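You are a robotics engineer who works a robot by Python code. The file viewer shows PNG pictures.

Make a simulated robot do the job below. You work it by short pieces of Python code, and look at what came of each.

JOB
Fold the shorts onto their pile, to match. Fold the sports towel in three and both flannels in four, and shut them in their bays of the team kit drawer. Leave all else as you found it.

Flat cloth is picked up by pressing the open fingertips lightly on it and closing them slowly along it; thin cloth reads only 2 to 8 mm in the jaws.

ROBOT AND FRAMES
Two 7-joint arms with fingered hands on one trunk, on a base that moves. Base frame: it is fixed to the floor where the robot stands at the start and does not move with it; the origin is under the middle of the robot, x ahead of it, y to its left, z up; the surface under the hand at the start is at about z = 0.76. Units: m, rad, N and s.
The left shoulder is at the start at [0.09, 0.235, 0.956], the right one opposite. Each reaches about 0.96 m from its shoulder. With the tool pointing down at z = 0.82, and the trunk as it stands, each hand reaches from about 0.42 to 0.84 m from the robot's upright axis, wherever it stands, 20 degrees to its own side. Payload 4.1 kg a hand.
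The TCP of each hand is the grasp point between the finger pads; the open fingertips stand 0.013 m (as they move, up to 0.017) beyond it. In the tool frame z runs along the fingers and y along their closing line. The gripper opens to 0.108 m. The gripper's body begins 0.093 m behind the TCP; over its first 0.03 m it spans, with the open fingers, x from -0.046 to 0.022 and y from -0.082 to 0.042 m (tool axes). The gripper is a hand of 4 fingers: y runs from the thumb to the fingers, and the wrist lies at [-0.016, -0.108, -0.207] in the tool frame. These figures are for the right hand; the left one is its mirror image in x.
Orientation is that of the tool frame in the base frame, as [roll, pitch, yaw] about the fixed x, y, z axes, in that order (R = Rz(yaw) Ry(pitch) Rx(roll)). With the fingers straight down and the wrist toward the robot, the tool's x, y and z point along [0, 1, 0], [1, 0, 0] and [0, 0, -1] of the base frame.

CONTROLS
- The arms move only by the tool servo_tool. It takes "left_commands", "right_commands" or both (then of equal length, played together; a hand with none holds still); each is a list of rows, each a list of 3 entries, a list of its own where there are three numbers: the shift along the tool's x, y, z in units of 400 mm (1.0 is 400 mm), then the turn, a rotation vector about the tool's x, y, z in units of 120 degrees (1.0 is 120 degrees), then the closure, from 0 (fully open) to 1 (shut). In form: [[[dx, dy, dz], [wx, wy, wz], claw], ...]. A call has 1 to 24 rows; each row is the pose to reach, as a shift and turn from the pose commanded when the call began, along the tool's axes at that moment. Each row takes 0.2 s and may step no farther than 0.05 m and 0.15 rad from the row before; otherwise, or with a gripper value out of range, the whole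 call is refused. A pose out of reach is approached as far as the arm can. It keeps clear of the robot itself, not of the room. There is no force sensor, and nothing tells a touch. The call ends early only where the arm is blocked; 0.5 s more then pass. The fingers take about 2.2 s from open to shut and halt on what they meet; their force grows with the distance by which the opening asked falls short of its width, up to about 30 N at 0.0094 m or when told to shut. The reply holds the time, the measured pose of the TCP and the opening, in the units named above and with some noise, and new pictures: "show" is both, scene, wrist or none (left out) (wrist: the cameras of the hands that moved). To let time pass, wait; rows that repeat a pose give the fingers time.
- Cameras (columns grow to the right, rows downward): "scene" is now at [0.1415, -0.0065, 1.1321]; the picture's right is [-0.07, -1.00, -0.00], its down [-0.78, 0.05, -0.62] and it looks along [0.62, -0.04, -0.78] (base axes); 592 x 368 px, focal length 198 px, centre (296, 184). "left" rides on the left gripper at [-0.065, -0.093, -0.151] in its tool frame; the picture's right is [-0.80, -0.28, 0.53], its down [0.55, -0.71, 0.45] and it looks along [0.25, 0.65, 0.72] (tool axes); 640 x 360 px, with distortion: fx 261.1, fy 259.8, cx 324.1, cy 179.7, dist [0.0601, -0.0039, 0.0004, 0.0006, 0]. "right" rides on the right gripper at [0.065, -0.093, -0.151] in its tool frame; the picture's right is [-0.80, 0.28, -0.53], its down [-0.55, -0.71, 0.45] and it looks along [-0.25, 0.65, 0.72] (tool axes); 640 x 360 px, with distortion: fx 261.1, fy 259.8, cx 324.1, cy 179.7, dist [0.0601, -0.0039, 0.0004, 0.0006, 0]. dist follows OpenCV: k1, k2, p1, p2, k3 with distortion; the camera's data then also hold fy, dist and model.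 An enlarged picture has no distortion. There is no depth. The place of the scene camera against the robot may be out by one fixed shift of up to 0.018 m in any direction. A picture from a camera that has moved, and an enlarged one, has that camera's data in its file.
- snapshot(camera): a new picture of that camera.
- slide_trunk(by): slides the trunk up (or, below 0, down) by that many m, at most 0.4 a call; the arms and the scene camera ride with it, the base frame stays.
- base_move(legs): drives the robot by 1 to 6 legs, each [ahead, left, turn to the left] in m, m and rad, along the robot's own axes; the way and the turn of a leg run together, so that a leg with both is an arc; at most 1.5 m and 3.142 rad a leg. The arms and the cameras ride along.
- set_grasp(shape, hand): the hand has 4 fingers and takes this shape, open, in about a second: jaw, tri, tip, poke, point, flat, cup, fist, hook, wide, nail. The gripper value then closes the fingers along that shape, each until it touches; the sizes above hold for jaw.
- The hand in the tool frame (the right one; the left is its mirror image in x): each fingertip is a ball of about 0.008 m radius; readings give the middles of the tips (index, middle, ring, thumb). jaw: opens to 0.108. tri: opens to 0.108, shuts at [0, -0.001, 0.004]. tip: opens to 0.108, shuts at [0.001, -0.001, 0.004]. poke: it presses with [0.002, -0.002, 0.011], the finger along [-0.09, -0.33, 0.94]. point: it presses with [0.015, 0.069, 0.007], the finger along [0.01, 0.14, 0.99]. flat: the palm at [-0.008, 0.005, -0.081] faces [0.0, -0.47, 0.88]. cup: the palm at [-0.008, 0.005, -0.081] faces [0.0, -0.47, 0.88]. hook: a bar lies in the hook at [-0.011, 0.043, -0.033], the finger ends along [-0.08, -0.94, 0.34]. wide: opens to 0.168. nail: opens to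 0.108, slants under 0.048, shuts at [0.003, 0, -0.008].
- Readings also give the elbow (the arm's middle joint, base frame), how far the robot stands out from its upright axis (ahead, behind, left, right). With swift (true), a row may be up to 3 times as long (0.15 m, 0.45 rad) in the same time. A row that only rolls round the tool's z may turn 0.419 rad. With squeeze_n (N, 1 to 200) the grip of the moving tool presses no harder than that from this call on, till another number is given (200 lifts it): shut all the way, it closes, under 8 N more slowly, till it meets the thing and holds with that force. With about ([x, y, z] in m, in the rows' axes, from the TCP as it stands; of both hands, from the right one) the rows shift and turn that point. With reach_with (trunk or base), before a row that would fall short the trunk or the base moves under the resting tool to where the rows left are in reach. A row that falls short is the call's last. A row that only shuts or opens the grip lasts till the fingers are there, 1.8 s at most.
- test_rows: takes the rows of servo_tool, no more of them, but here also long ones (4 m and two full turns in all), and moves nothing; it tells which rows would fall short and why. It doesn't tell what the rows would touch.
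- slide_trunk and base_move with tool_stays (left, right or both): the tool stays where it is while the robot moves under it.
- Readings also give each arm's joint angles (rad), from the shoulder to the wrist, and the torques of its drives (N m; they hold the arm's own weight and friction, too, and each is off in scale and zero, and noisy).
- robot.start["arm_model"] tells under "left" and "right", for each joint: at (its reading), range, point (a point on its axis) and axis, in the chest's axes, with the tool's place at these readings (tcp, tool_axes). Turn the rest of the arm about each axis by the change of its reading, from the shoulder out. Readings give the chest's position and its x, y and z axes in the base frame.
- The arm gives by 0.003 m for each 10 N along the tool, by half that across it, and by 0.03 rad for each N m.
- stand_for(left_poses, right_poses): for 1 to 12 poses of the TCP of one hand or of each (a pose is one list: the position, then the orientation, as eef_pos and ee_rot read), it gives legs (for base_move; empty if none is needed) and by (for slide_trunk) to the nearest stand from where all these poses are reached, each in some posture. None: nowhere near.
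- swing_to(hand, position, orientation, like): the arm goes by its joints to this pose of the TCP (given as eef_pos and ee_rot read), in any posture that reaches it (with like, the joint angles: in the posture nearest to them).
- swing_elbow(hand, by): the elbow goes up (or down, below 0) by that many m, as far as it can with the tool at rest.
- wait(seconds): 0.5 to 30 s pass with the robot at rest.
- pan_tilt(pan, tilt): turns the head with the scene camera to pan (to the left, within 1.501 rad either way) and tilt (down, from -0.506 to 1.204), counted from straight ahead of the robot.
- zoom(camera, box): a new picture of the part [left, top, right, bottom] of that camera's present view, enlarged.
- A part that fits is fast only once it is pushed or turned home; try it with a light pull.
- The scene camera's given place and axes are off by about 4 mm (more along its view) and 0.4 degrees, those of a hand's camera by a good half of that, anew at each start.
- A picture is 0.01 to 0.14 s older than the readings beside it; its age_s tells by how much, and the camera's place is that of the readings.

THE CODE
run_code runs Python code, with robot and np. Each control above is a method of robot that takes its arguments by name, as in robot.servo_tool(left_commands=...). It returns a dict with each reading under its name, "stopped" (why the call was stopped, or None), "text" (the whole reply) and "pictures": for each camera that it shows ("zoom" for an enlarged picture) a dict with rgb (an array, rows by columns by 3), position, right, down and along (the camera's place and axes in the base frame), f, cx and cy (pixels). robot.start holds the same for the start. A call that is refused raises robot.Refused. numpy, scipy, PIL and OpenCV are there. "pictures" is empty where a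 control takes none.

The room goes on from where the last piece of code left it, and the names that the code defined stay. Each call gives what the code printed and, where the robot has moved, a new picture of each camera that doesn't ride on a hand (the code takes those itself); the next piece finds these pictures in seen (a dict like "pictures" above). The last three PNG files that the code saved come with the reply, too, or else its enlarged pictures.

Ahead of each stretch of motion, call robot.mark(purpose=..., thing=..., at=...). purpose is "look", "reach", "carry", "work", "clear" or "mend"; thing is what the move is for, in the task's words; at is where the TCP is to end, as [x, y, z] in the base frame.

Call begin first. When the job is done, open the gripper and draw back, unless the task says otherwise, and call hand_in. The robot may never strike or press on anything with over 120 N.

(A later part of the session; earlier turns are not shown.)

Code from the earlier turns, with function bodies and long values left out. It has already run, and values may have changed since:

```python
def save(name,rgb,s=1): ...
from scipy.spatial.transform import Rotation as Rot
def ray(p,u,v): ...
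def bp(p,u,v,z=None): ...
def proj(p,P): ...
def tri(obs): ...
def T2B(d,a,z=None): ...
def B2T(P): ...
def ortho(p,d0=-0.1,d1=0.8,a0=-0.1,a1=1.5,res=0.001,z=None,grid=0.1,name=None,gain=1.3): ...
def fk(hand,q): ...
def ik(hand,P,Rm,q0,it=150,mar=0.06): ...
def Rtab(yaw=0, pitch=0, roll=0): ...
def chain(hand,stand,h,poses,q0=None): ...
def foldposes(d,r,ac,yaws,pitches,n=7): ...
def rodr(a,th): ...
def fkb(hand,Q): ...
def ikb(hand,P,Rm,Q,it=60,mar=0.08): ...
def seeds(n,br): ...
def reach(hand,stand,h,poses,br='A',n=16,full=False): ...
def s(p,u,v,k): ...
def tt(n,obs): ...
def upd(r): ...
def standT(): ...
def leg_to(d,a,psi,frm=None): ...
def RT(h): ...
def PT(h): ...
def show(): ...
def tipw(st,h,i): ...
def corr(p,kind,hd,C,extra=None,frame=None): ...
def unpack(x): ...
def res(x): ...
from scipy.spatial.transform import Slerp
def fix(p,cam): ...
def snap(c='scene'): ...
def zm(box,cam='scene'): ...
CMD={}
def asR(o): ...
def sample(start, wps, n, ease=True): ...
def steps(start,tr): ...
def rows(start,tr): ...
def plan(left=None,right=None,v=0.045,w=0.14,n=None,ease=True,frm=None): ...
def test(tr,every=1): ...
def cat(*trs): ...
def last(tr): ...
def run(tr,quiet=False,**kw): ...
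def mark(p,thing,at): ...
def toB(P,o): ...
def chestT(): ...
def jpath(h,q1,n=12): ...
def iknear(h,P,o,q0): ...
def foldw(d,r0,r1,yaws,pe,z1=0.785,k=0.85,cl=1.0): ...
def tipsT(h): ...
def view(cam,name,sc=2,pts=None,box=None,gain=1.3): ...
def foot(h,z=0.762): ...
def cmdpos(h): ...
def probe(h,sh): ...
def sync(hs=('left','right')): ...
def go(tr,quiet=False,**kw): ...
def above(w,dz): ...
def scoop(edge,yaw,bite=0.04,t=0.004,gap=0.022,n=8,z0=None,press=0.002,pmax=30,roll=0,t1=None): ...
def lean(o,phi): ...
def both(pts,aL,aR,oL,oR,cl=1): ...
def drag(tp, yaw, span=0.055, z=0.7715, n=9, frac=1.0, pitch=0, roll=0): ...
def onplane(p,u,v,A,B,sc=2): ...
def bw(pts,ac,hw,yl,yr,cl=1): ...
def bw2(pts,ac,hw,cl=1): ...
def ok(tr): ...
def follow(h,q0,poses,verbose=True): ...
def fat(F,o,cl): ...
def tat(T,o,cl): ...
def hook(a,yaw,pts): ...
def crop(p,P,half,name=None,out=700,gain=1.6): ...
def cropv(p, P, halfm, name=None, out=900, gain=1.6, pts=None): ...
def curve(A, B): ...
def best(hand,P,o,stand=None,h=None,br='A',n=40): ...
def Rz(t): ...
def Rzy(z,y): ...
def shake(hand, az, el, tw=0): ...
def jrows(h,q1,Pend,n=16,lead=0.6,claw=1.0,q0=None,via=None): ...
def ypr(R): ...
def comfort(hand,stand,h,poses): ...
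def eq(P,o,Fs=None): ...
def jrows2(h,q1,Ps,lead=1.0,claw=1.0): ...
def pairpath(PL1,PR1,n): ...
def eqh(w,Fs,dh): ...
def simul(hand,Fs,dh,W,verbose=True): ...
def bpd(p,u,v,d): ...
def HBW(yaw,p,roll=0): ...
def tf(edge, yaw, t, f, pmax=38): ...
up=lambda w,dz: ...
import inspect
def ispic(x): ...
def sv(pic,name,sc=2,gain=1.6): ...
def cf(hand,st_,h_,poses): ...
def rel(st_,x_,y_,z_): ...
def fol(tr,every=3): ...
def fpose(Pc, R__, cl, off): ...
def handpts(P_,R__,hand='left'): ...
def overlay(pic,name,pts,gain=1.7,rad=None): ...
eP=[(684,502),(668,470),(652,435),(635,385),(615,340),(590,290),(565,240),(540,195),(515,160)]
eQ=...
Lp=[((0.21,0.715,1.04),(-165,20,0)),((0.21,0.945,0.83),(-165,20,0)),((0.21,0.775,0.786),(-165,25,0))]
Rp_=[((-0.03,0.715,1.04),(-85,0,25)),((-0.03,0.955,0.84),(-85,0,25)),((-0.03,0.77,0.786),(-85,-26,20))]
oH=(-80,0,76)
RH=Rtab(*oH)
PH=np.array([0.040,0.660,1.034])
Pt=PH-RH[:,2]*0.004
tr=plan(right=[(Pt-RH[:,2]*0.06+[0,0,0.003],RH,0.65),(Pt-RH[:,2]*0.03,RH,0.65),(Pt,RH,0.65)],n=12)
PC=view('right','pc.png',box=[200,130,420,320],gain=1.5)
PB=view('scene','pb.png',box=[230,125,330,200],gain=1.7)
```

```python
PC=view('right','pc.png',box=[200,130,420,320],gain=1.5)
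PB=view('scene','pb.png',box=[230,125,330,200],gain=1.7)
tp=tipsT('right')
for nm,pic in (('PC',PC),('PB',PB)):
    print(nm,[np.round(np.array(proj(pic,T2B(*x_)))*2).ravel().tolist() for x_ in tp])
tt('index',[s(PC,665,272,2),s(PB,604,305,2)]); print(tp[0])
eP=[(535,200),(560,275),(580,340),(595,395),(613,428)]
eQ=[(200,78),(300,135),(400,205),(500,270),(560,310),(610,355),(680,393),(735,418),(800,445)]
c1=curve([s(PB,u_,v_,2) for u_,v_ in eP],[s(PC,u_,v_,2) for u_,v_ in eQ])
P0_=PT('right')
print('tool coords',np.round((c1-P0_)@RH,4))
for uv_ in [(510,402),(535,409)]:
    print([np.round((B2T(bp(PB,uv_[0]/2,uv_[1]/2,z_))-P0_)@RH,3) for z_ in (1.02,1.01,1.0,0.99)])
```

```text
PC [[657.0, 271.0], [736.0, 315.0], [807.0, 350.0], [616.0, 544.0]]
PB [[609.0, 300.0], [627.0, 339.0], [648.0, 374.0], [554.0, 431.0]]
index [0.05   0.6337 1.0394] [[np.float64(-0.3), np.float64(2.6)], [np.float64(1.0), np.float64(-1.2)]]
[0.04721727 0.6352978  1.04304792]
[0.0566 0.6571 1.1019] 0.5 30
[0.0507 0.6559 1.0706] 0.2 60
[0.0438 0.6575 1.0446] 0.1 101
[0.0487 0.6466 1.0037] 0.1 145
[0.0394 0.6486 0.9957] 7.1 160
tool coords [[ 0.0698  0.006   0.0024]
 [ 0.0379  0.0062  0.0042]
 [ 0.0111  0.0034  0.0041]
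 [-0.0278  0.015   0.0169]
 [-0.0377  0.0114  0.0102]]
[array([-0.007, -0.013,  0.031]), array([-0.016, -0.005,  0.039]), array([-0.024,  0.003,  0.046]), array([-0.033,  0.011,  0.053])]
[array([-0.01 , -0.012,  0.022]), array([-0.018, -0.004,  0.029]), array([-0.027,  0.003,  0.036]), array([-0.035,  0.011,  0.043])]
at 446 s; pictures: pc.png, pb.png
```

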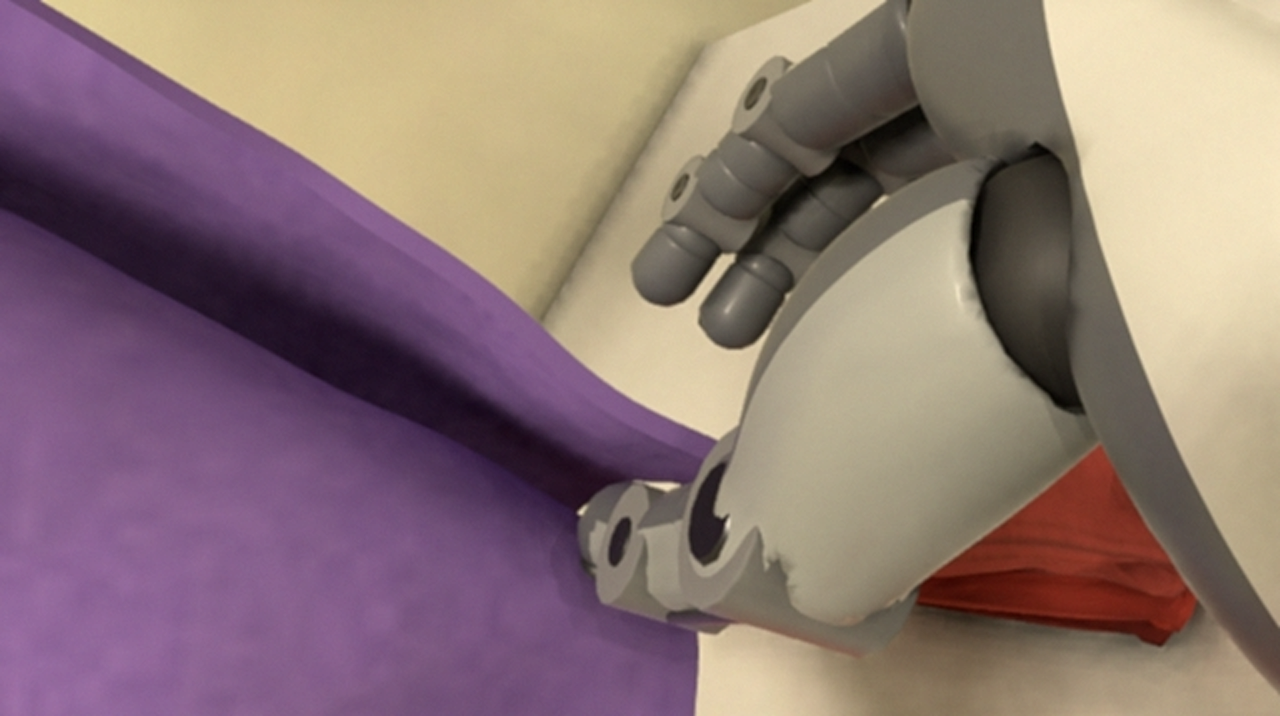

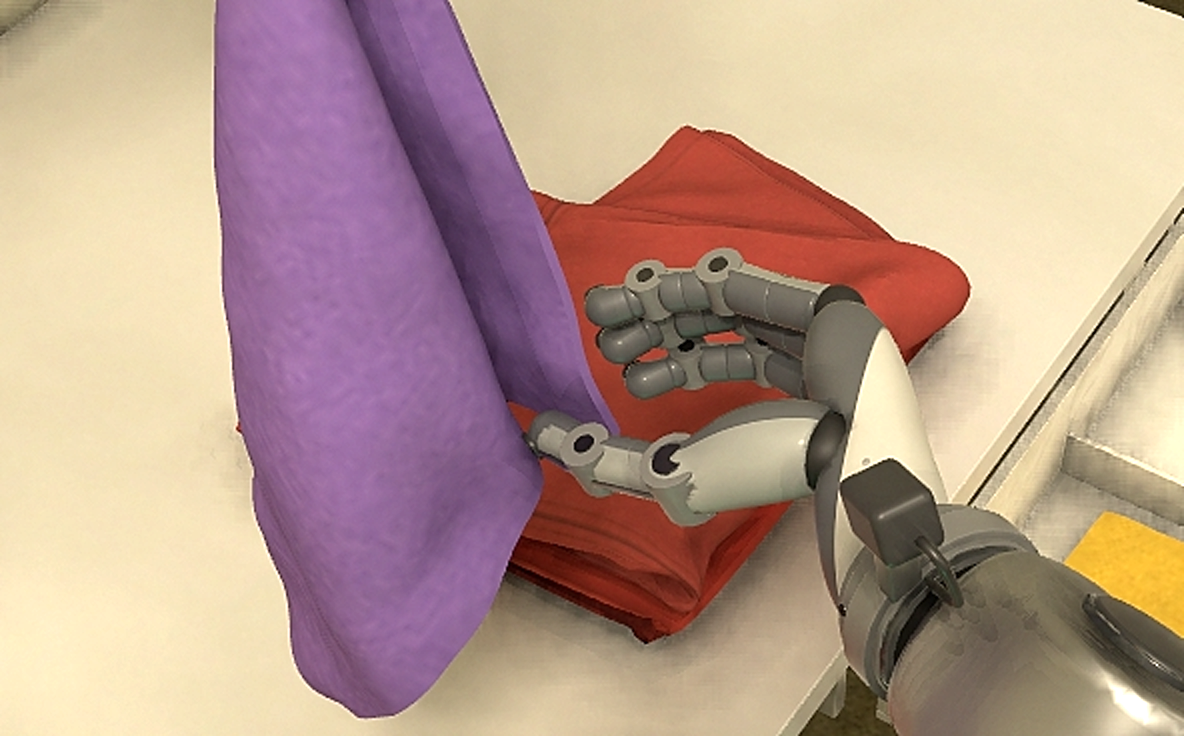

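```python
P0_=CMD['right'][0]
Pa=P0_+RH@np.array([0.0,0.003,0.003]); Pb=P0_+RH@np.array([-0.002,0.003,0.0135])
tr=plan(right=[(Pa,RH,0.8,0.6),(Pb,RH,0.83,0.6),(Pb,RH,1.0,0.8)],n=10,ease=False)
tr=cat(tr,{'right':[tr['right'][-1]]*2})
go(tr,squeeze_n=20)
print(tipsT('right'))
PC=view('right','pc.png',box=[200,130,420,320],gain=1.5)
PB=view('scene','pb.png',box=[230,125,330,200],gain=1.7)
```

```text
Traceback (most recent call last):
  File "code208", line 3, in <module>
    tr=plan(right=[(Pa,RH,0.8,0.6),(Pb,RH,0.83,0.6),(Pb,RH,1.0,0.8)],n=10,ease=False)
  File "code14", line 40, in plan
    tr={h:sample(frm[h],W[h],k,ease) for h in W}
          ~~~~~~^^^^^^^^^^^^^^^^^^^^
  File "code14", line 28, in sample
    pp=PchipInterpolator(T,np.array(P))(u);rr=Slerp(T,Rot.from_matrix(np.array(Rs)))(np.clip(u,0,1)).as_matrix();cc=np.interp(u,T,C)
       ~~~~~~~~~~~~~~~~~^^^^^^^^^^^^^^^
ValueError: `x` must be strictly increasing sequence.
at 446 s; pictures: none, as the robot has not moved
```

```python
tr=plan(right=[(Pa,RH,0.8,0.6),(Pb,RH,0.83,1.2),(Pb,RH,1.0,2.0)],n=10,ease=False)
tr=cat(tr,{'right':[tr['right'][-1]]*2})
print([ (np.round((x_[0]-P0_)@RH,4).tolist(),round(float(x_[2]),2)) for x_ in tr['right']])
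go(tr,squeeze_n=20)
print(tipsT('right'))
PC=view('right','pc.png',box=[200,130,420,320],gain=1.5)
PB=view('scene','pb.png',box=[230,125,330,200],gain=1.7)
```

```text
[([-0.0, 0.0014, 0.0003], 0.7), ([-0.0, 0.0024, 0.0014], 0.75), ([0.0, 0.003, 0.003], 0.8), ([-0.0005, 0.0031, 0.0065], 0.81), ([-0.0015, 0.0031, 0.0112], 0.82), ([-0.002, 0.003, 0.0135], 0.83), ([-0.002, 0.003, 0.0135], 0.87), ([-0.002, 0.003, 0.0135], 0.92), ([-0.002, 0.003, 0.0135], 0.96), ([-0.002, 0.003, 0.0135], 1.0), ([-0.002, 0.003, 0.0135], 1.0), ([-0.002, 0.003, 0.0135], 1.0)]
12 rows; err mm {'right': ([-0.6, -0.8, 0.1], 0.3)}
t 449.9 stand [ -0.336   1.145 -57.617] chest z 1.3541
left [0.0877 0.703  1.2702] [-163.    0.   -0.] w 0.0001 q [ 1.36  0.98 -0.86  1.74  2.1  -1.43 -0.73] tq [22.1  7.4 10.  -0.5 -0.1  0.7 -0.1]
right [0.0485 0.6578 1.0299] [-80.   0.  76.] w 0.0032 q [ 0.24  0.22 -0.78  1.75 -0.45 -0.52  2.2 ] tq [14.  -3.3  3.8  9.8 -1.1  0.9  0.1]
[[0.0560312  0.64990468 1.03799945]
 [0.04979962 0.65035094 1.01961527]
 [0.0423888  0.65160749 1.00333888]
 [0.04868886 0.66176882 1.03068768]]
at 451 s; pictures: scene, pc.png, pb.png
```

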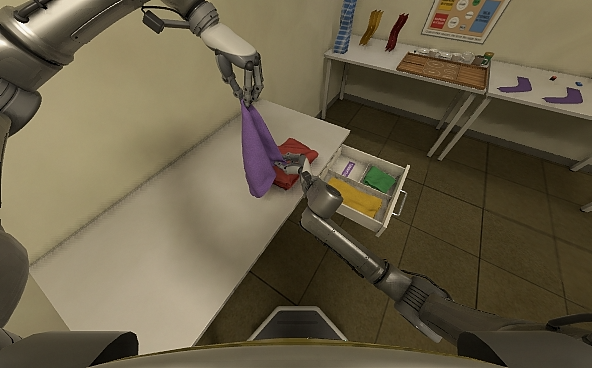

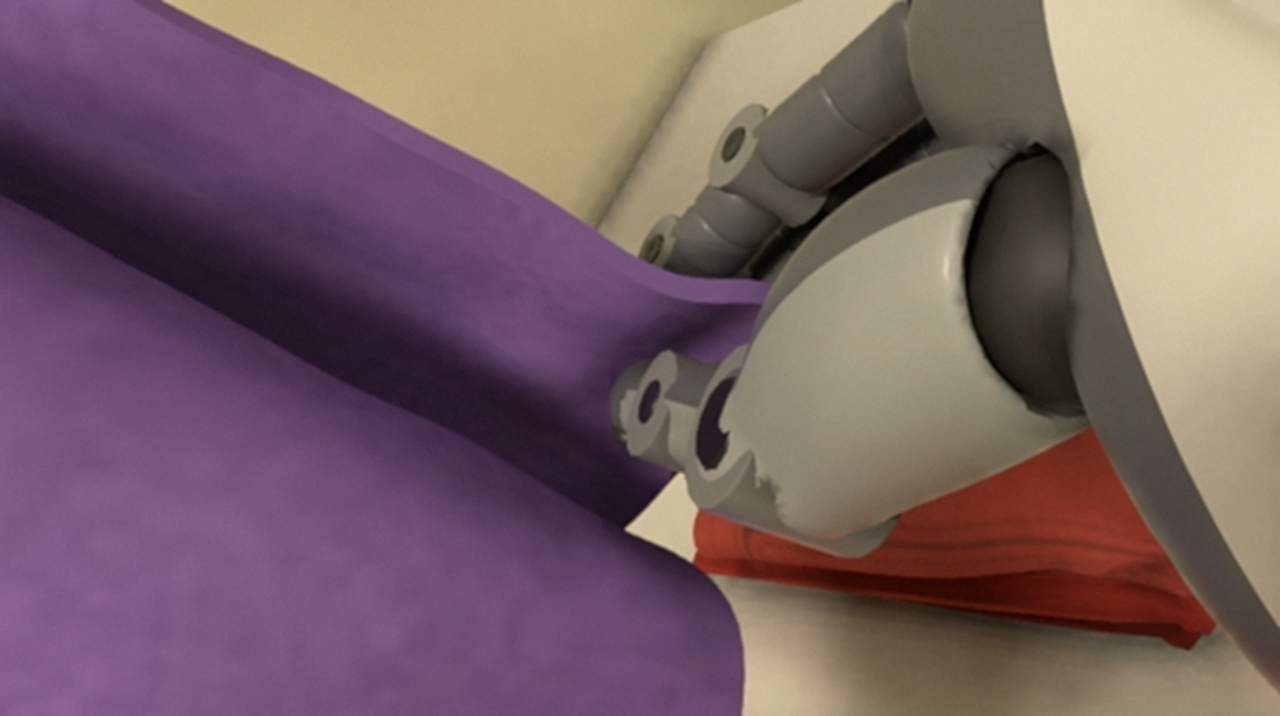

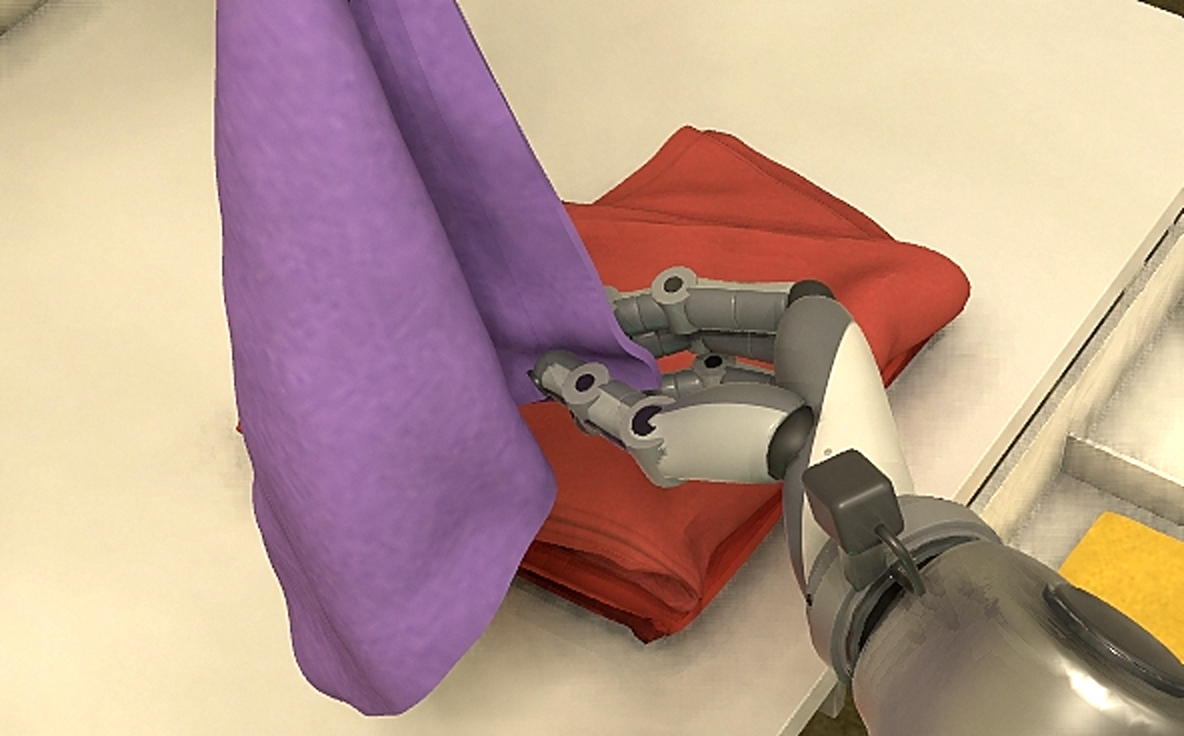

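```python
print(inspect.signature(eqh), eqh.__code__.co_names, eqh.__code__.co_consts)
SP3=(-0.28,1.27,-82.0); DH=-0.11
def toNow(P_,o_,Fs,dh):
    P2,R2_=eq(np.array(P_,float),asR(o_),Fs)[:2]
    return np.array(P2)-[0,0,dh],R2_
oLh=(-172,20,0); oRh=(-85,0,22)
L1_,RL1=toNow((0.208,0.715,1.05),oLh,SP3,DH); R1_,RR1=toNow((-0.037,0.715,1.05),oRh,SP3,DH)
print(L1_,ypr(RL1),R1_,ypr(RR1))
n_=20
Ls,Rs=pairpath(L1_,R1_,n_)
print(np.round([np.linalg.norm(a_-b_) for a_,b_ in zip(Ls,Rs)],3))
def slerps(Ra,Rb,n):
    u_=np.arange(1,n+1)/n; u_=0.6*(3*u_**2-2*u_**3)+0.4*u_
    return Slerp([0,1],Rot.from_matrix(np.array([Ra,Rb])))(u_).as_matrix()
trS={'left':[(a_,b_,1.0) for a_,b_ in zip(Ls,slerps(CMD['left'][1],RL1,n_))],'right':[(a_,b_,1.0) for a_,b_ in zip(Rs,slerps(CMD['right'][1],RR1,n_))]}
def fut(W,Fs,dh): return [toNow(w_[0],w_[1],Fs,dh)+(w_[2],) for w_ in W]
LD=[((0.208,0.73,1.0),oLh,1),((0.208,0.955,0.835),oLh,1),((0.208,0.87,0.86),oLh,1),((0.208,0.76,0.786),(-172,25,0),1)]
RD_=[((-0.037,0.73,1.0),oRh,1),((-0.037,0.955,0.835),(-85,10,22),1),((-0.037,0.87,0.86),(-85,-8,20),1),((-0.037,0.76,0.786),(-85,-26,15),1)]
trL=plan(left=fut(LD,SP3,DH),right=fut(RD_,SP3,DH),frm=last(trS),ease=False)
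full_=cat(trS,trL)
fol(full_,4); r_=test(full_,every=2)
```

```text
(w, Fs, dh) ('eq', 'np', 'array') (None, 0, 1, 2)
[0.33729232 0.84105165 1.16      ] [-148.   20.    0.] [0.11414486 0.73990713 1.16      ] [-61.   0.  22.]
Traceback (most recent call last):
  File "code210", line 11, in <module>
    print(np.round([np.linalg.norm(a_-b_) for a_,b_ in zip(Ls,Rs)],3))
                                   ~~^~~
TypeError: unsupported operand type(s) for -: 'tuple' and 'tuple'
at 451 s; pictures: none, as the robot has not moved
```

```python
def pair2(L0_,R0_,L1_,R1_,n,dip=0.010):
    m0,m1=(L0_+R0_)/2,(L1_+R1_)/2; v0,v1=L0_-R0_,L1_-R1_
    l0,l1=np.linalg.norm(v0),np.linalg.norm(v1); e0,e1=v0/l0,v1/l1
    om=np.arccos(np.clip(e0@e1,-1,1)); A_,B_=[],[]
    for k_ in range(1,n+1):
        u_=k_/n; u_=0.6*(3*u_**2-2*u_**3)+0.4*u_
        e_=(np.sin((1-u_)*om)*e0+np.sin(u_*om)*e1)/np.sin(om)
        l_=l0+(l1-l0)*u_-dip*np.sin(np.pi*min(1,u_*1.0))**0.7; m_=m0+(m1-m0)*u_
        A_.append(m_+e_*l_/2); B_.append(m_-e_*l_/2)
    return A_,B_
Ls,Rs=pair2(CMD['left'][0],CMD['right'][0],L1_,R1_,n_)
print(np.round([np.linalg.norm(a_-b_) for a_,b_ in zip(Ls,Rs)],3))
def slerps(Ra,Rb,n):
    u_=np.arange(1,n+1)/n; u_=0.6*(3*u_**2-2*u_**3)+0.4*u_
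    return Slerp([0,1],Rot.from_matrix(np.array([Ra,Rb])))(u_).as_matrix()
trS={'left':[(a_,b_,1.0) for a_,b_ in zip(Ls,slerps(CMD['left'][1],RL1,n_))],'right':[(a_,b_,1.0) for a_,b_ in zip(Rs,slerps(CMD['right'][1],RR1,n_))]}
def fut(W,Fs,dh): return [toNow(w_[0],w_[1],Fs,dh)+(w_[2],) for w_ in W]
LD=[((0.208,0.73,1.0),oLh,1),((0.208,0.955,0.835),oLh,1),((0.208,0.87,0.86),oLh,1),((0.208,0.76,0.786),(-172,25,0),1)]
RD_=[((-0.037,0.73,1.0),oRh,1),((-0.037,0.955,0.835),(-85,10,22),1),((-0.037,0.87,0.86),(-85,-8,20),1),((-0.037,0.76,0.786),(-85,-26,15),1)]
trL=plan(left=fut(LD,SP3,DH),right=fut(RD_,SP3,DH),frm=last(trS),ease=False)
full_=cat(trS,trL)
fol(full_,4); r_=test(full_,every=2)
```

```text
[0.245 0.244 0.243 0.241 0.24  0.239 0.238 0.237 0.236 0.236 0.236 0.236
 0.237 0.238 0.239 0.24  0.241 0.242 0.243 0.245]
left worst 0.0
[[ 1.35  0.98 -0.85  1.73  2.1  -1.43 -0.74]
 [ 1.23  1.08 -0.76  1.72  2.14 -1.45 -0.83]
 [ 1.08  1.16 -0.65  1.64  2.19 -1.48 -0.97]
 [ 0.92  1.19 -0.52  1.51  2.22 -1.53 -1.11]
 [ 0.81  1.16 -0.4   1.36  2.21 -1.61 -1.21]
 [ 0.7   1.12 -0.32  1.31  2.17 -1.63 -1.29]
 [ 0.3   1.15 -0.19  1.55  2.16 -1.5  -1.41]
 [-0.11  1.15 -0.03  1.73  2.14 -1.43 -1.56]
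 [ 0.13  1.09 -0.1   1.59  2.08 -1.51 -1.47]
 [ 0.53  0.81 -0.24  0.93  1.93 -1.67 -1.73]
 [ 0.53  0.81 -0.24  0.93  1.93 -1.67 -1.73]]
right worst 0.0
[[ 0.24  0.2  -0.76  1.76 -0.39 -0.54  2.11]
 [ 0.29  0.19 -0.77  1.88 -0.2  -0.77  1.83]
 [ 0.44  0.2  -0.81  1.97 -0.05 -1.11  1.67]
 [ 0.66  0.17 -0.85  1.99  0.1  -1.45  1.59]
 [ 0.9   0.15 -0.91  1.94  0.28 -1.66  1.6 ]
 [ 1.01  0.19 -1.05  1.91  0.38 -1.66  1.7 ]
 [ 0.76  0.12 -1.33  1.98 -0.   -1.66  1.81]
 [ 0.35 -0.   -1.5   1.9  -0.51 -1.62  1.7 ]
 [ 0.34 -0.13 -1.08  1.87 -0.17 -1.68  1.36]
 [ 0.67 -0.07 -0.9   1.41  0.39 -1.53  1.33]
 [ 0.67 -0.07 -0.9   1.41  0.39 -1.53  1.33]]
19 of 37 rows: every row is in reach
left fingertips at the last pose, as now bent (base frame): [[0.956, 0.418, 0.894], [0.962, 0.4, 0.894], [0.969, 0.383, 0.897], [0.969, 0.412, 0.89]]
right fingertips at the last pose, as now bent (base frame): [[0.73, 0.392, 0.891], [0.711, 0.392, 0.888], [0.693, 0.393, 0.888], [0.721, 0.402, 0.897]]
at 451 s; pictures: scene
```

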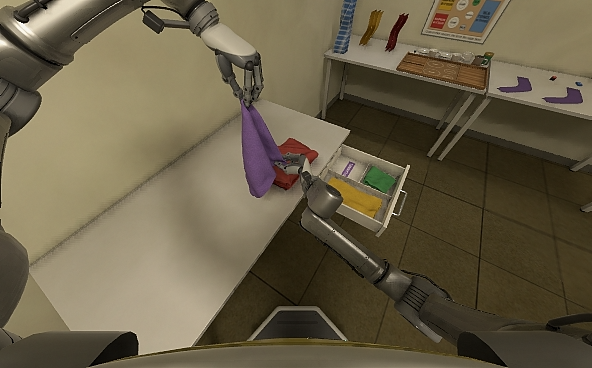

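```python
L1_,RL1=toNow((0.207,0.715,1.05),oLh,SP3,DH); R1_,RR1=toNow((-0.036,0.715,1.05),oRh,SP3,DH)
Ls,Rs=pair2(CMD['left'][0],CMD['right'][0],L1_,R1_,n_)
trS={'left':[(a_,b_,1.0) for a_,b_ in zip(Ls,slerps(CMD['left'][1],RL1,n_))],'right':[(a_,b_,1.0) for a_,b_ in zip(Rs,slerps(CMD['right'][1],RR1,n_))]}
mark('work','purple flannel',list(R1_))
go(trS)
p=view('scene','s.png'); pr=view('right','r.png',gain=1.5); pl=view('left','l.png',gain=1.4)
```

```text
20 rows; err mm {'left': ([0.4, 1.8, -1.1], 0.1), 'right': ([1.4, 1.4, -1.2], 0.2)}
t 455.0 stand [ -0.336   1.145 -57.617] chest z 1.3532
left [0.3368 0.8425 1.1589] [-148.   20.    0.] w 0.0001 q [ 0.89  1.26 -0.65  1.29  2.39 -1.52 -1.35] tq [18.5 15.5  9.6  1.6 -0.   0.3 -0.1]
right [0.1164 0.7417 1.1588] [-61.   0.  22.] w 0.0029 q [ 1.12  0.23 -1.04  1.93  0.48 -1.68  1.75] tq [22.3  2.8  8.6  5.  -1.7  0.   0.1]
at 458 s; pictures: scene, s.png, r.png, l.png
```

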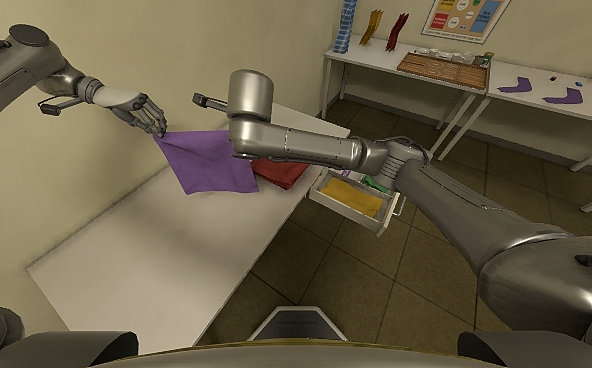

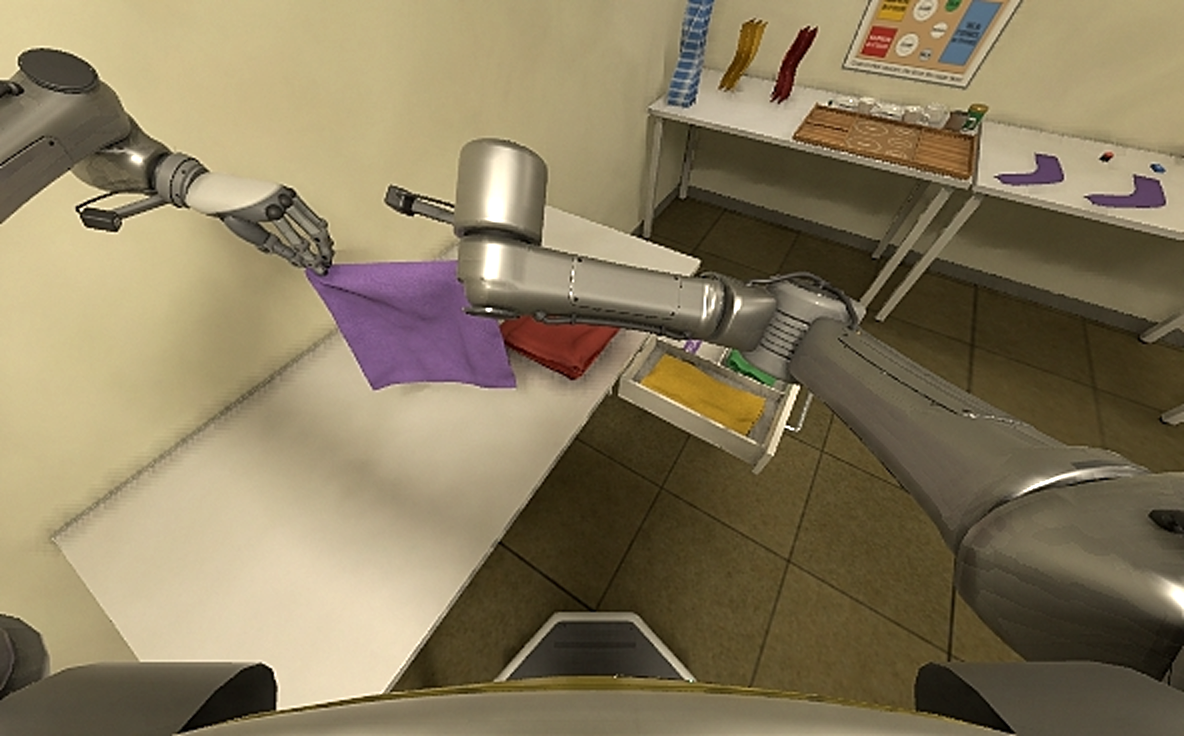

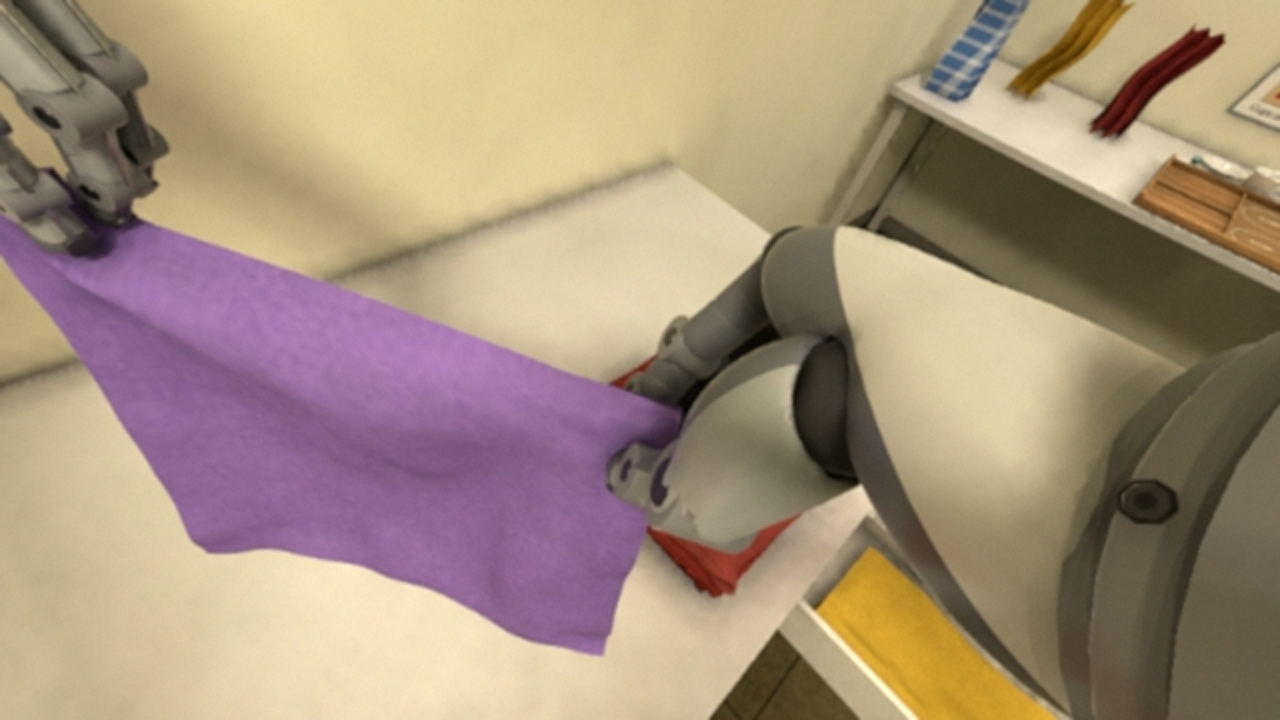

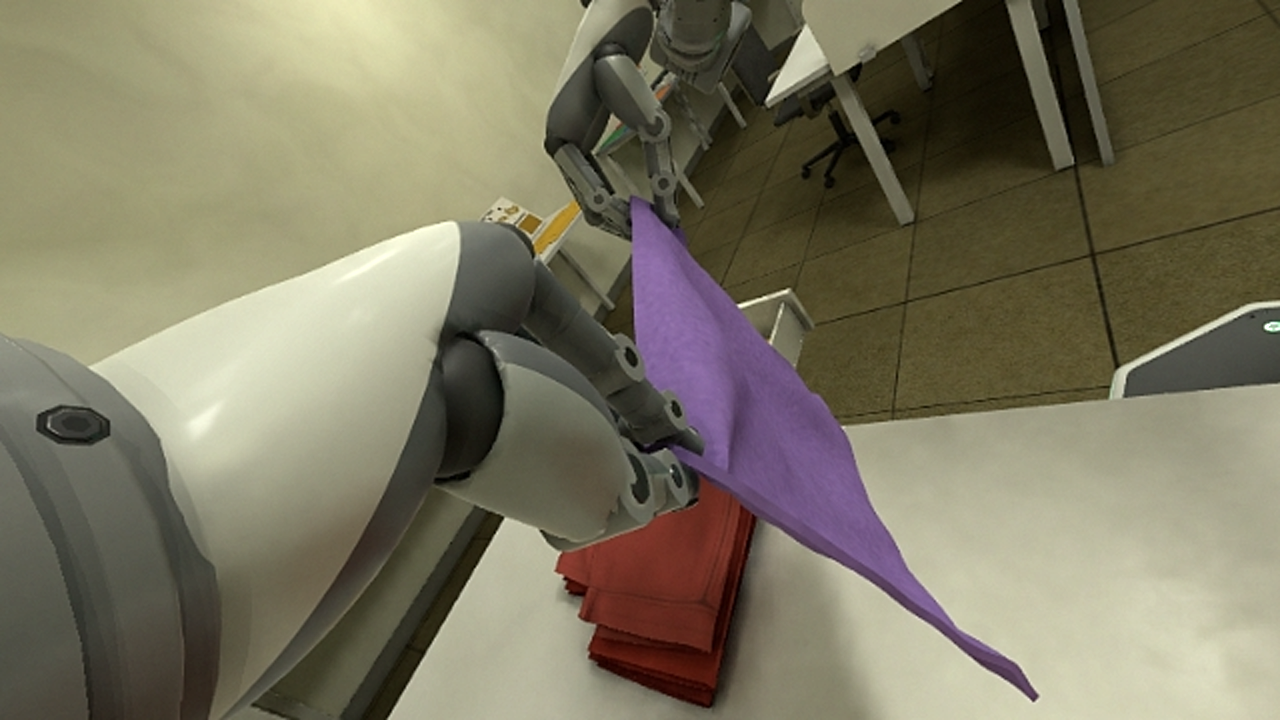

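```python
tt('bl',[s(p,374,389,2),s(pr,208,552,2),s(pl,1036,698,2)])
tt('br',[s(p,515,387,2),s(pr,603,654,2)])
r=robot.base_move(legs=[leg_to(*SP3)]);upd(r);sync();print(r['stopped'])
r=robot.slide_trunk(by=DH);upd(r);sync();print(r['stopped']);show()
p=view('scene','s.png'); pr=view('right','r.png',gain=1.5); pl=view('left','l.png',gain=1.4)
```

```text
bl [0.3114 0.89   0.9199] [[np.float64(0.4), np.float64(-0.6)], [np.float64(-1.6), np.float64(2.0)], [np.float64(0.6), np.float64(1.4)]]
br [0.0946 0.7399 0.9093] [[np.float64(1.1), np.float64(-0.7)], [np.float64(-3.5), np.float64(1.4)]]
None
None
t 463.6 stand [ -0.285   1.27  -82.426] chest z 1.2416
left [0.2061 0.7113 1.0508] [-172.   20.    0.] w 0.0001 q [ 0.89  1.26 -0.65  1.29  2.39 -1.52 -1.35] tq [17.4 15.3 10.   1.2  0.2  0.2 -0.2]
right [-0.0361  0.7135  1.0506] [-85.  -0.  22.] w 0.0029 q [ 1.12  0.23 -1.04  1.93  0.48 -1.68  1.75] tq [22.3  2.3  8.4  4.4 -1.7  0.2  0.1]
at 464 s; pictures: scene, s.png, r.png, l.png
```

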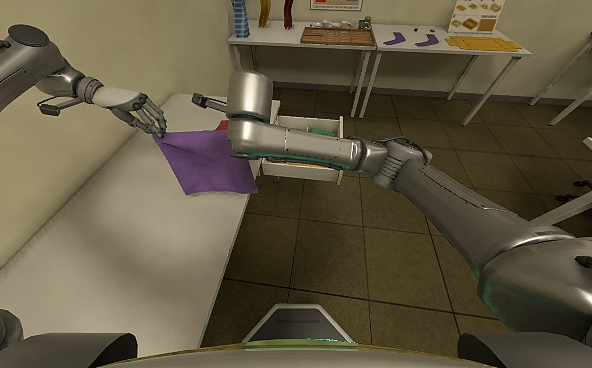

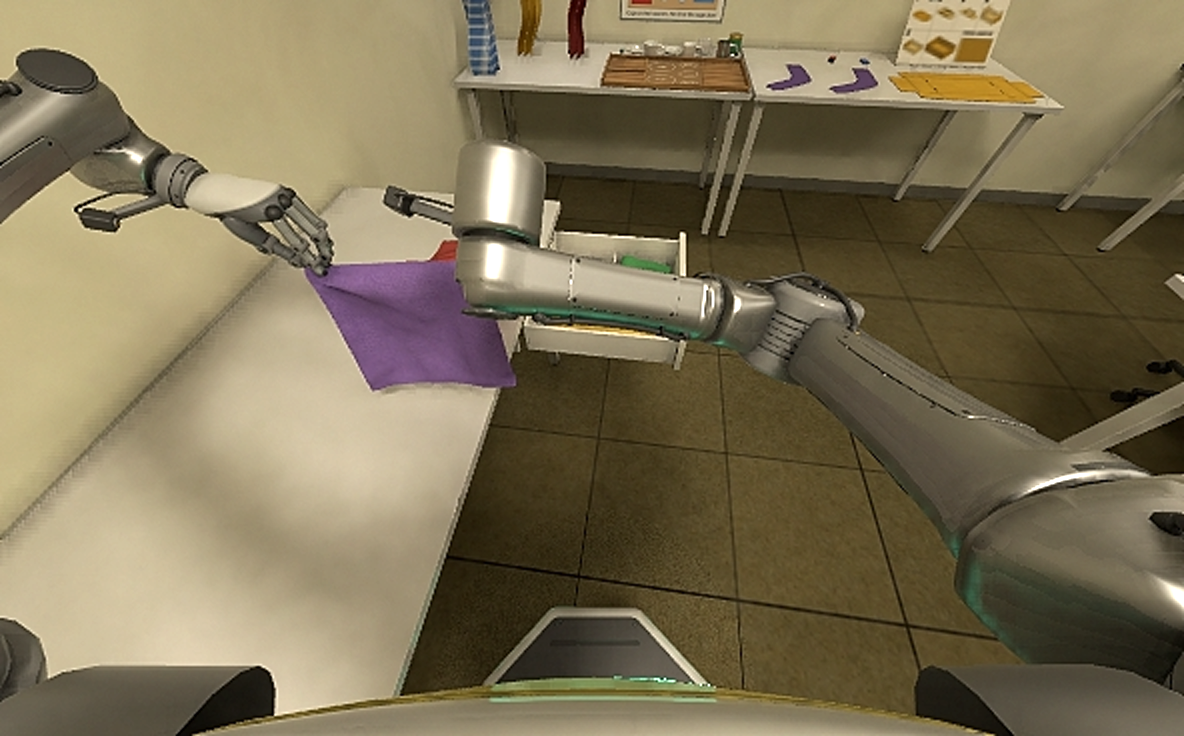

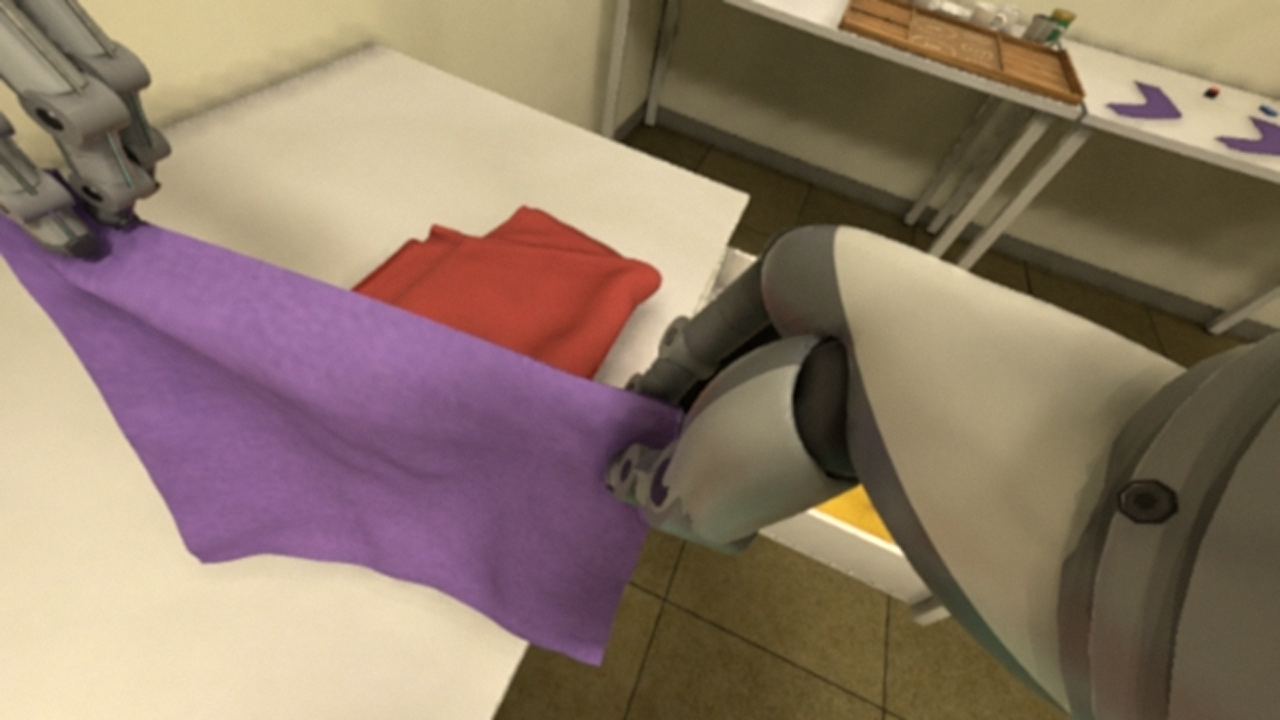

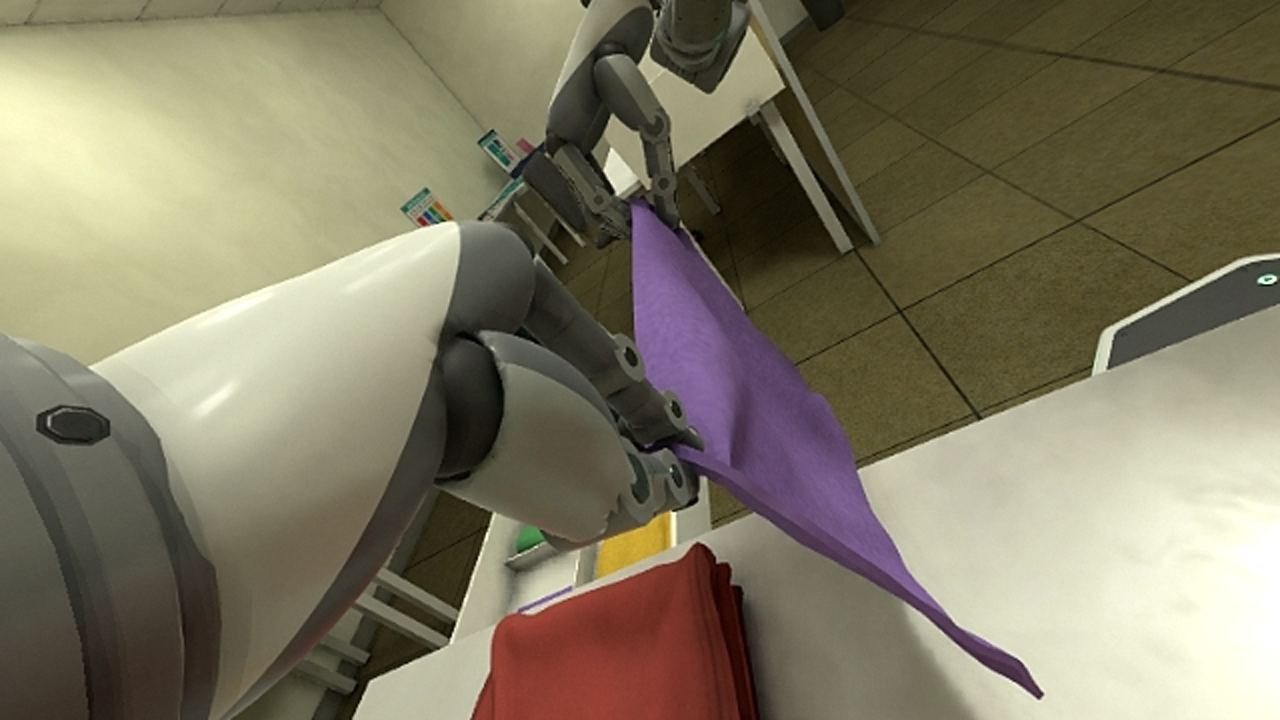

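```python
tt('bl',[s(p,373,391,2),s(pr,203,563,2),s(pl,1041,696,2)])
tt('br',[s(p,514,387,2),s(pr,600,665,2)])
dL,dR=0.218,-0.025
prof=[(0.680,1.022),(0.690,1.000),(0.76,0.985),(0.85,0.935),(0.925,0.865),(0.968,0.828)]
LD=[((dL,a_,z_),(-172,20,min(10,i_*3)),1) for i_,(a_,z_) in enumerate(prof)]
RD_=[((dR,a_,z_+0.002),(-84,i_*2,22),1) for i_,(a_,z_) in enumerate(prof)]
trL=plan(left=LD,right=RD_,n=22)
fol(trL,5)
mark('work','purple flannel',[dR,0.968,0.83])
go(trL)
p=view('scene','s.png'); pr=view('right','r.png',gain=1.5); pl=view('left','l.png',gain=1.4)
```

```text
bl [0.2032 0.7705 0.8078] [[np.float64(0.8), np.float64(-0.5)], [np.float64(-2.2), np.float64(1.0)], [np.float64(1.4), np.float64(1.2)]]
br [-0.057   0.727   0.8079] [[np.float64(1.1), np.float64(-0.7)], [np.float64(-3.5), np.float64(1.3)]]
left worst 0.0
[[ 0.89  1.21 -0.6   1.23  2.33 -1.57 -1.35]
 [ 0.66  1.15 -0.36  1.32  2.19 -1.53 -1.39]
 [ 0.22  1.21 -0.06  1.66  2.19 -1.42 -1.4 ]
 [-0.1   1.13  0.14  1.79  2.11 -1.41 -1.5 ]
 [-0.29  1.02  0.21  1.82  2.04 -1.42 -1.64]
 [-0.3   1.01  0.22  1.82  2.04 -1.43 -1.65]]
right worst 0.0
[[ 1.14  0.24 -1.06  1.89  0.5  -1.63  1.75]
 [ 1.08  0.24 -1.19  1.88  0.37 -1.54  1.81]
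 [ 0.94  0.14 -1.31  2.03  0.14 -1.72  1.88]
 [ 0.63  0.02 -1.42  1.99 -0.22 -1.74  1.76]
 [ 0.21 -0.06 -1.46  1.85 -0.62 -1.54  1.58]
 [ 0.14 -0.07 -1.44  1.84 -0.67 -1.49  1.54]]
22 rows; err mm {'left': ([0.9, 0.0, -1.4], 0.4), 'right': ([1.2, -0.5, 0.8], 0.2)}
t 469.3 stand [ -0.285   1.27  -82.426] chest z 1.2452
left [0.2189 0.968  0.8266] [-172.   20.   10.] w 0.0001 q [-0.13  1.5  -0.4   1.75  2.57 -1.02 -2.05] tq [ 5.9 20.1  7.6  0.8  0.2 -0.1 -0.1]
right [-0.0238  0.9675  0.8308] [-84.  10.  22.] w 0.0029 q [ 0.72  0.   -1.78  1.92 -0.25 -1.77  2.14] tq [11.5 -6.9  6.   7.8 -1.6 -0.4  0. ]
at 469 s; pictures: scene, s.png, r.png, l.png
```

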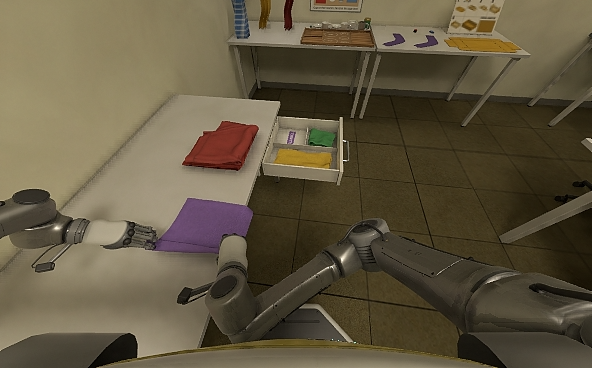

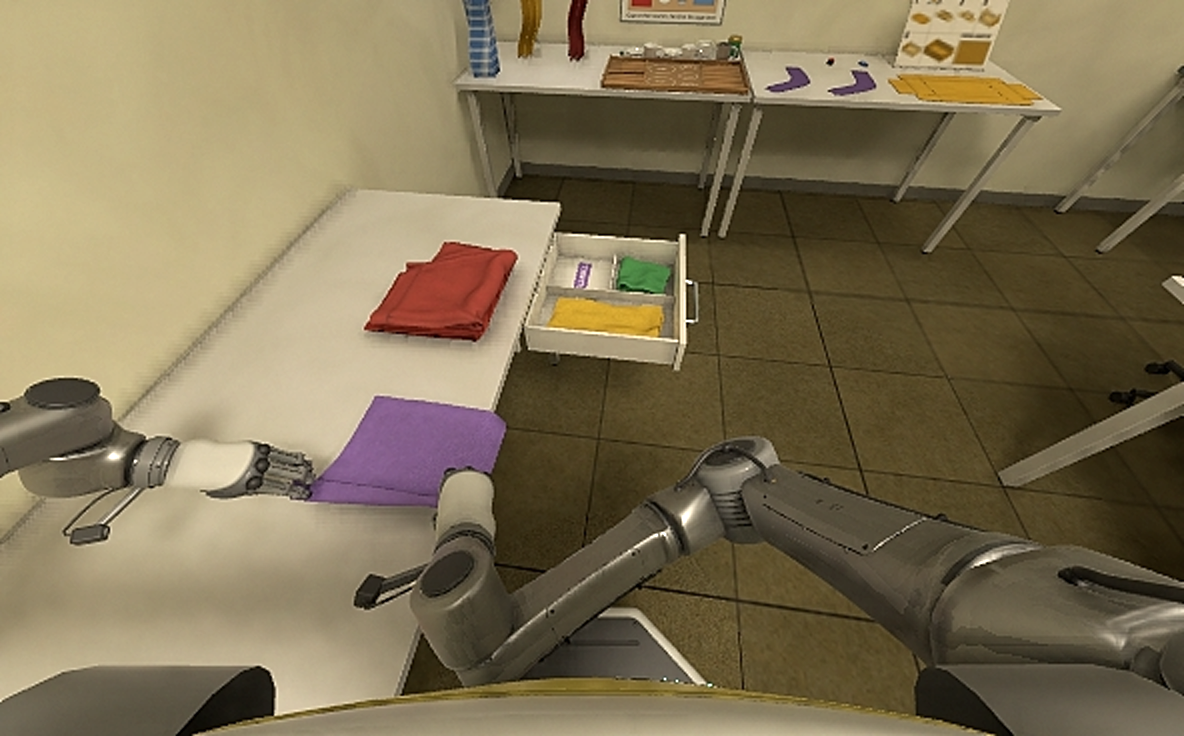

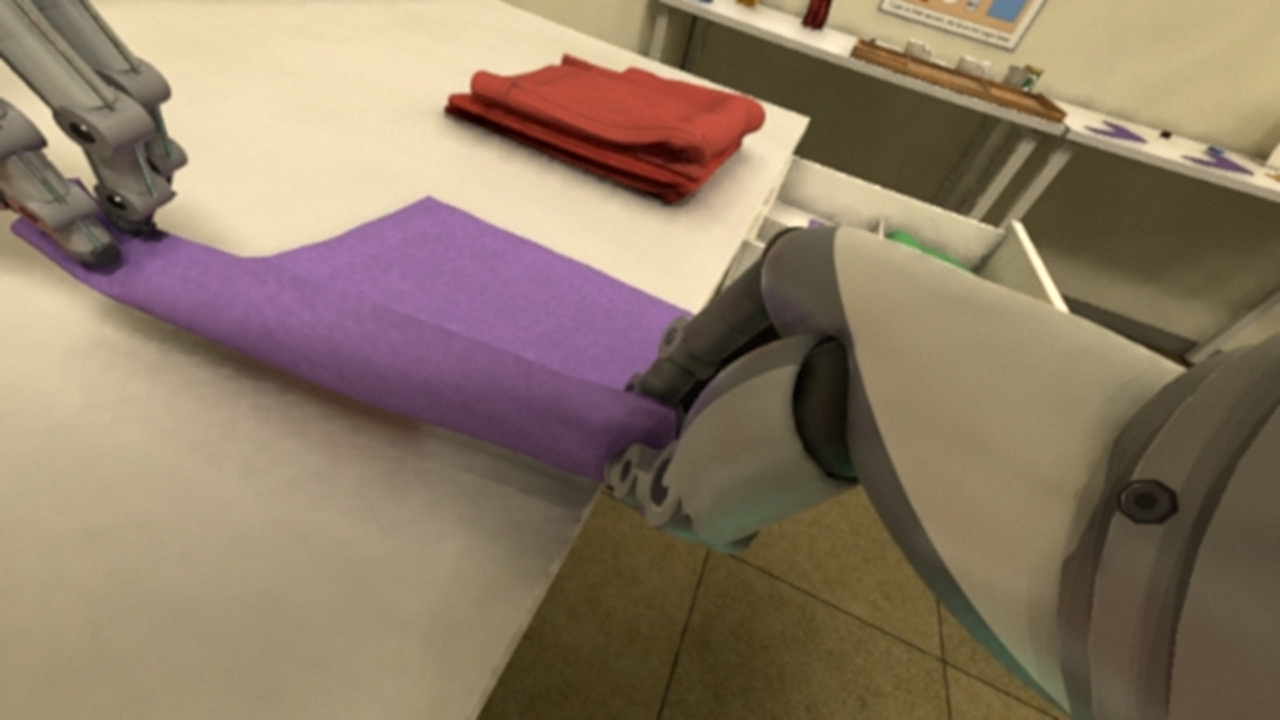

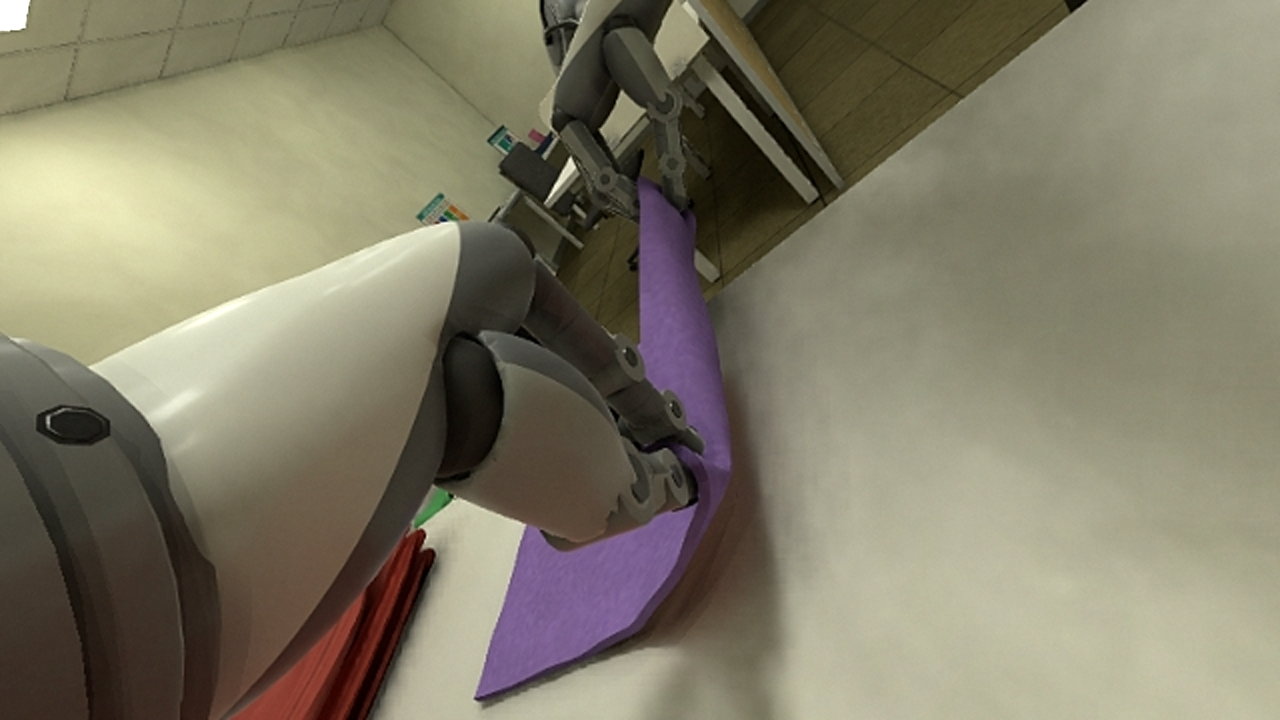

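```python
PB=view('scene','pb.png',box=[140,180,280,270],gain=1.5)
o=ortho(PB,-0.10,0.32,0.68,1.06,0.0005,z=0.763,grid=0.02,name='o.png')
tt('far corner',[s(p,375,396,2),s(pr,428,196,2),s(pl,476,698,2)])
print([np.round(B2T(bp(pr,u_/2,v_/2,0.763)),4) for u_,v_ in [(428,196),(560,255),(690,313)]])
print([np.round(B2T(bp(pl,u_/2,v_/2,0.763)),4) for u_,v_ in [(476,696),(500,610),(524,530),(560,665),(635,630)]])
```

```text
far corner [0.2255 0.761  0.7677] [[np.float64(0.9), np.float64(0.4)], [np.float64(-1.2), np.float64(-1.3)], [np.float64(-1.1), np.float64(1.0)]]
[array([0.2267, 0.7561, 0.763 ]), array([0.1083, 0.7587, 0.763 ]), array([-0.0019,  0.7615,  0.763 ])]
[array([0.221 , 0.7538, 0.763 ]), array([0.1724, 0.7528, 0.763 ]), array([0.1144, 0.7543, 0.763 ]), array([0.2247, 0.8323, 0.763 ]), array([0.2238, 0.887 , 0.763 ])]
at 469 s; pictures: pb.png, o.png
```

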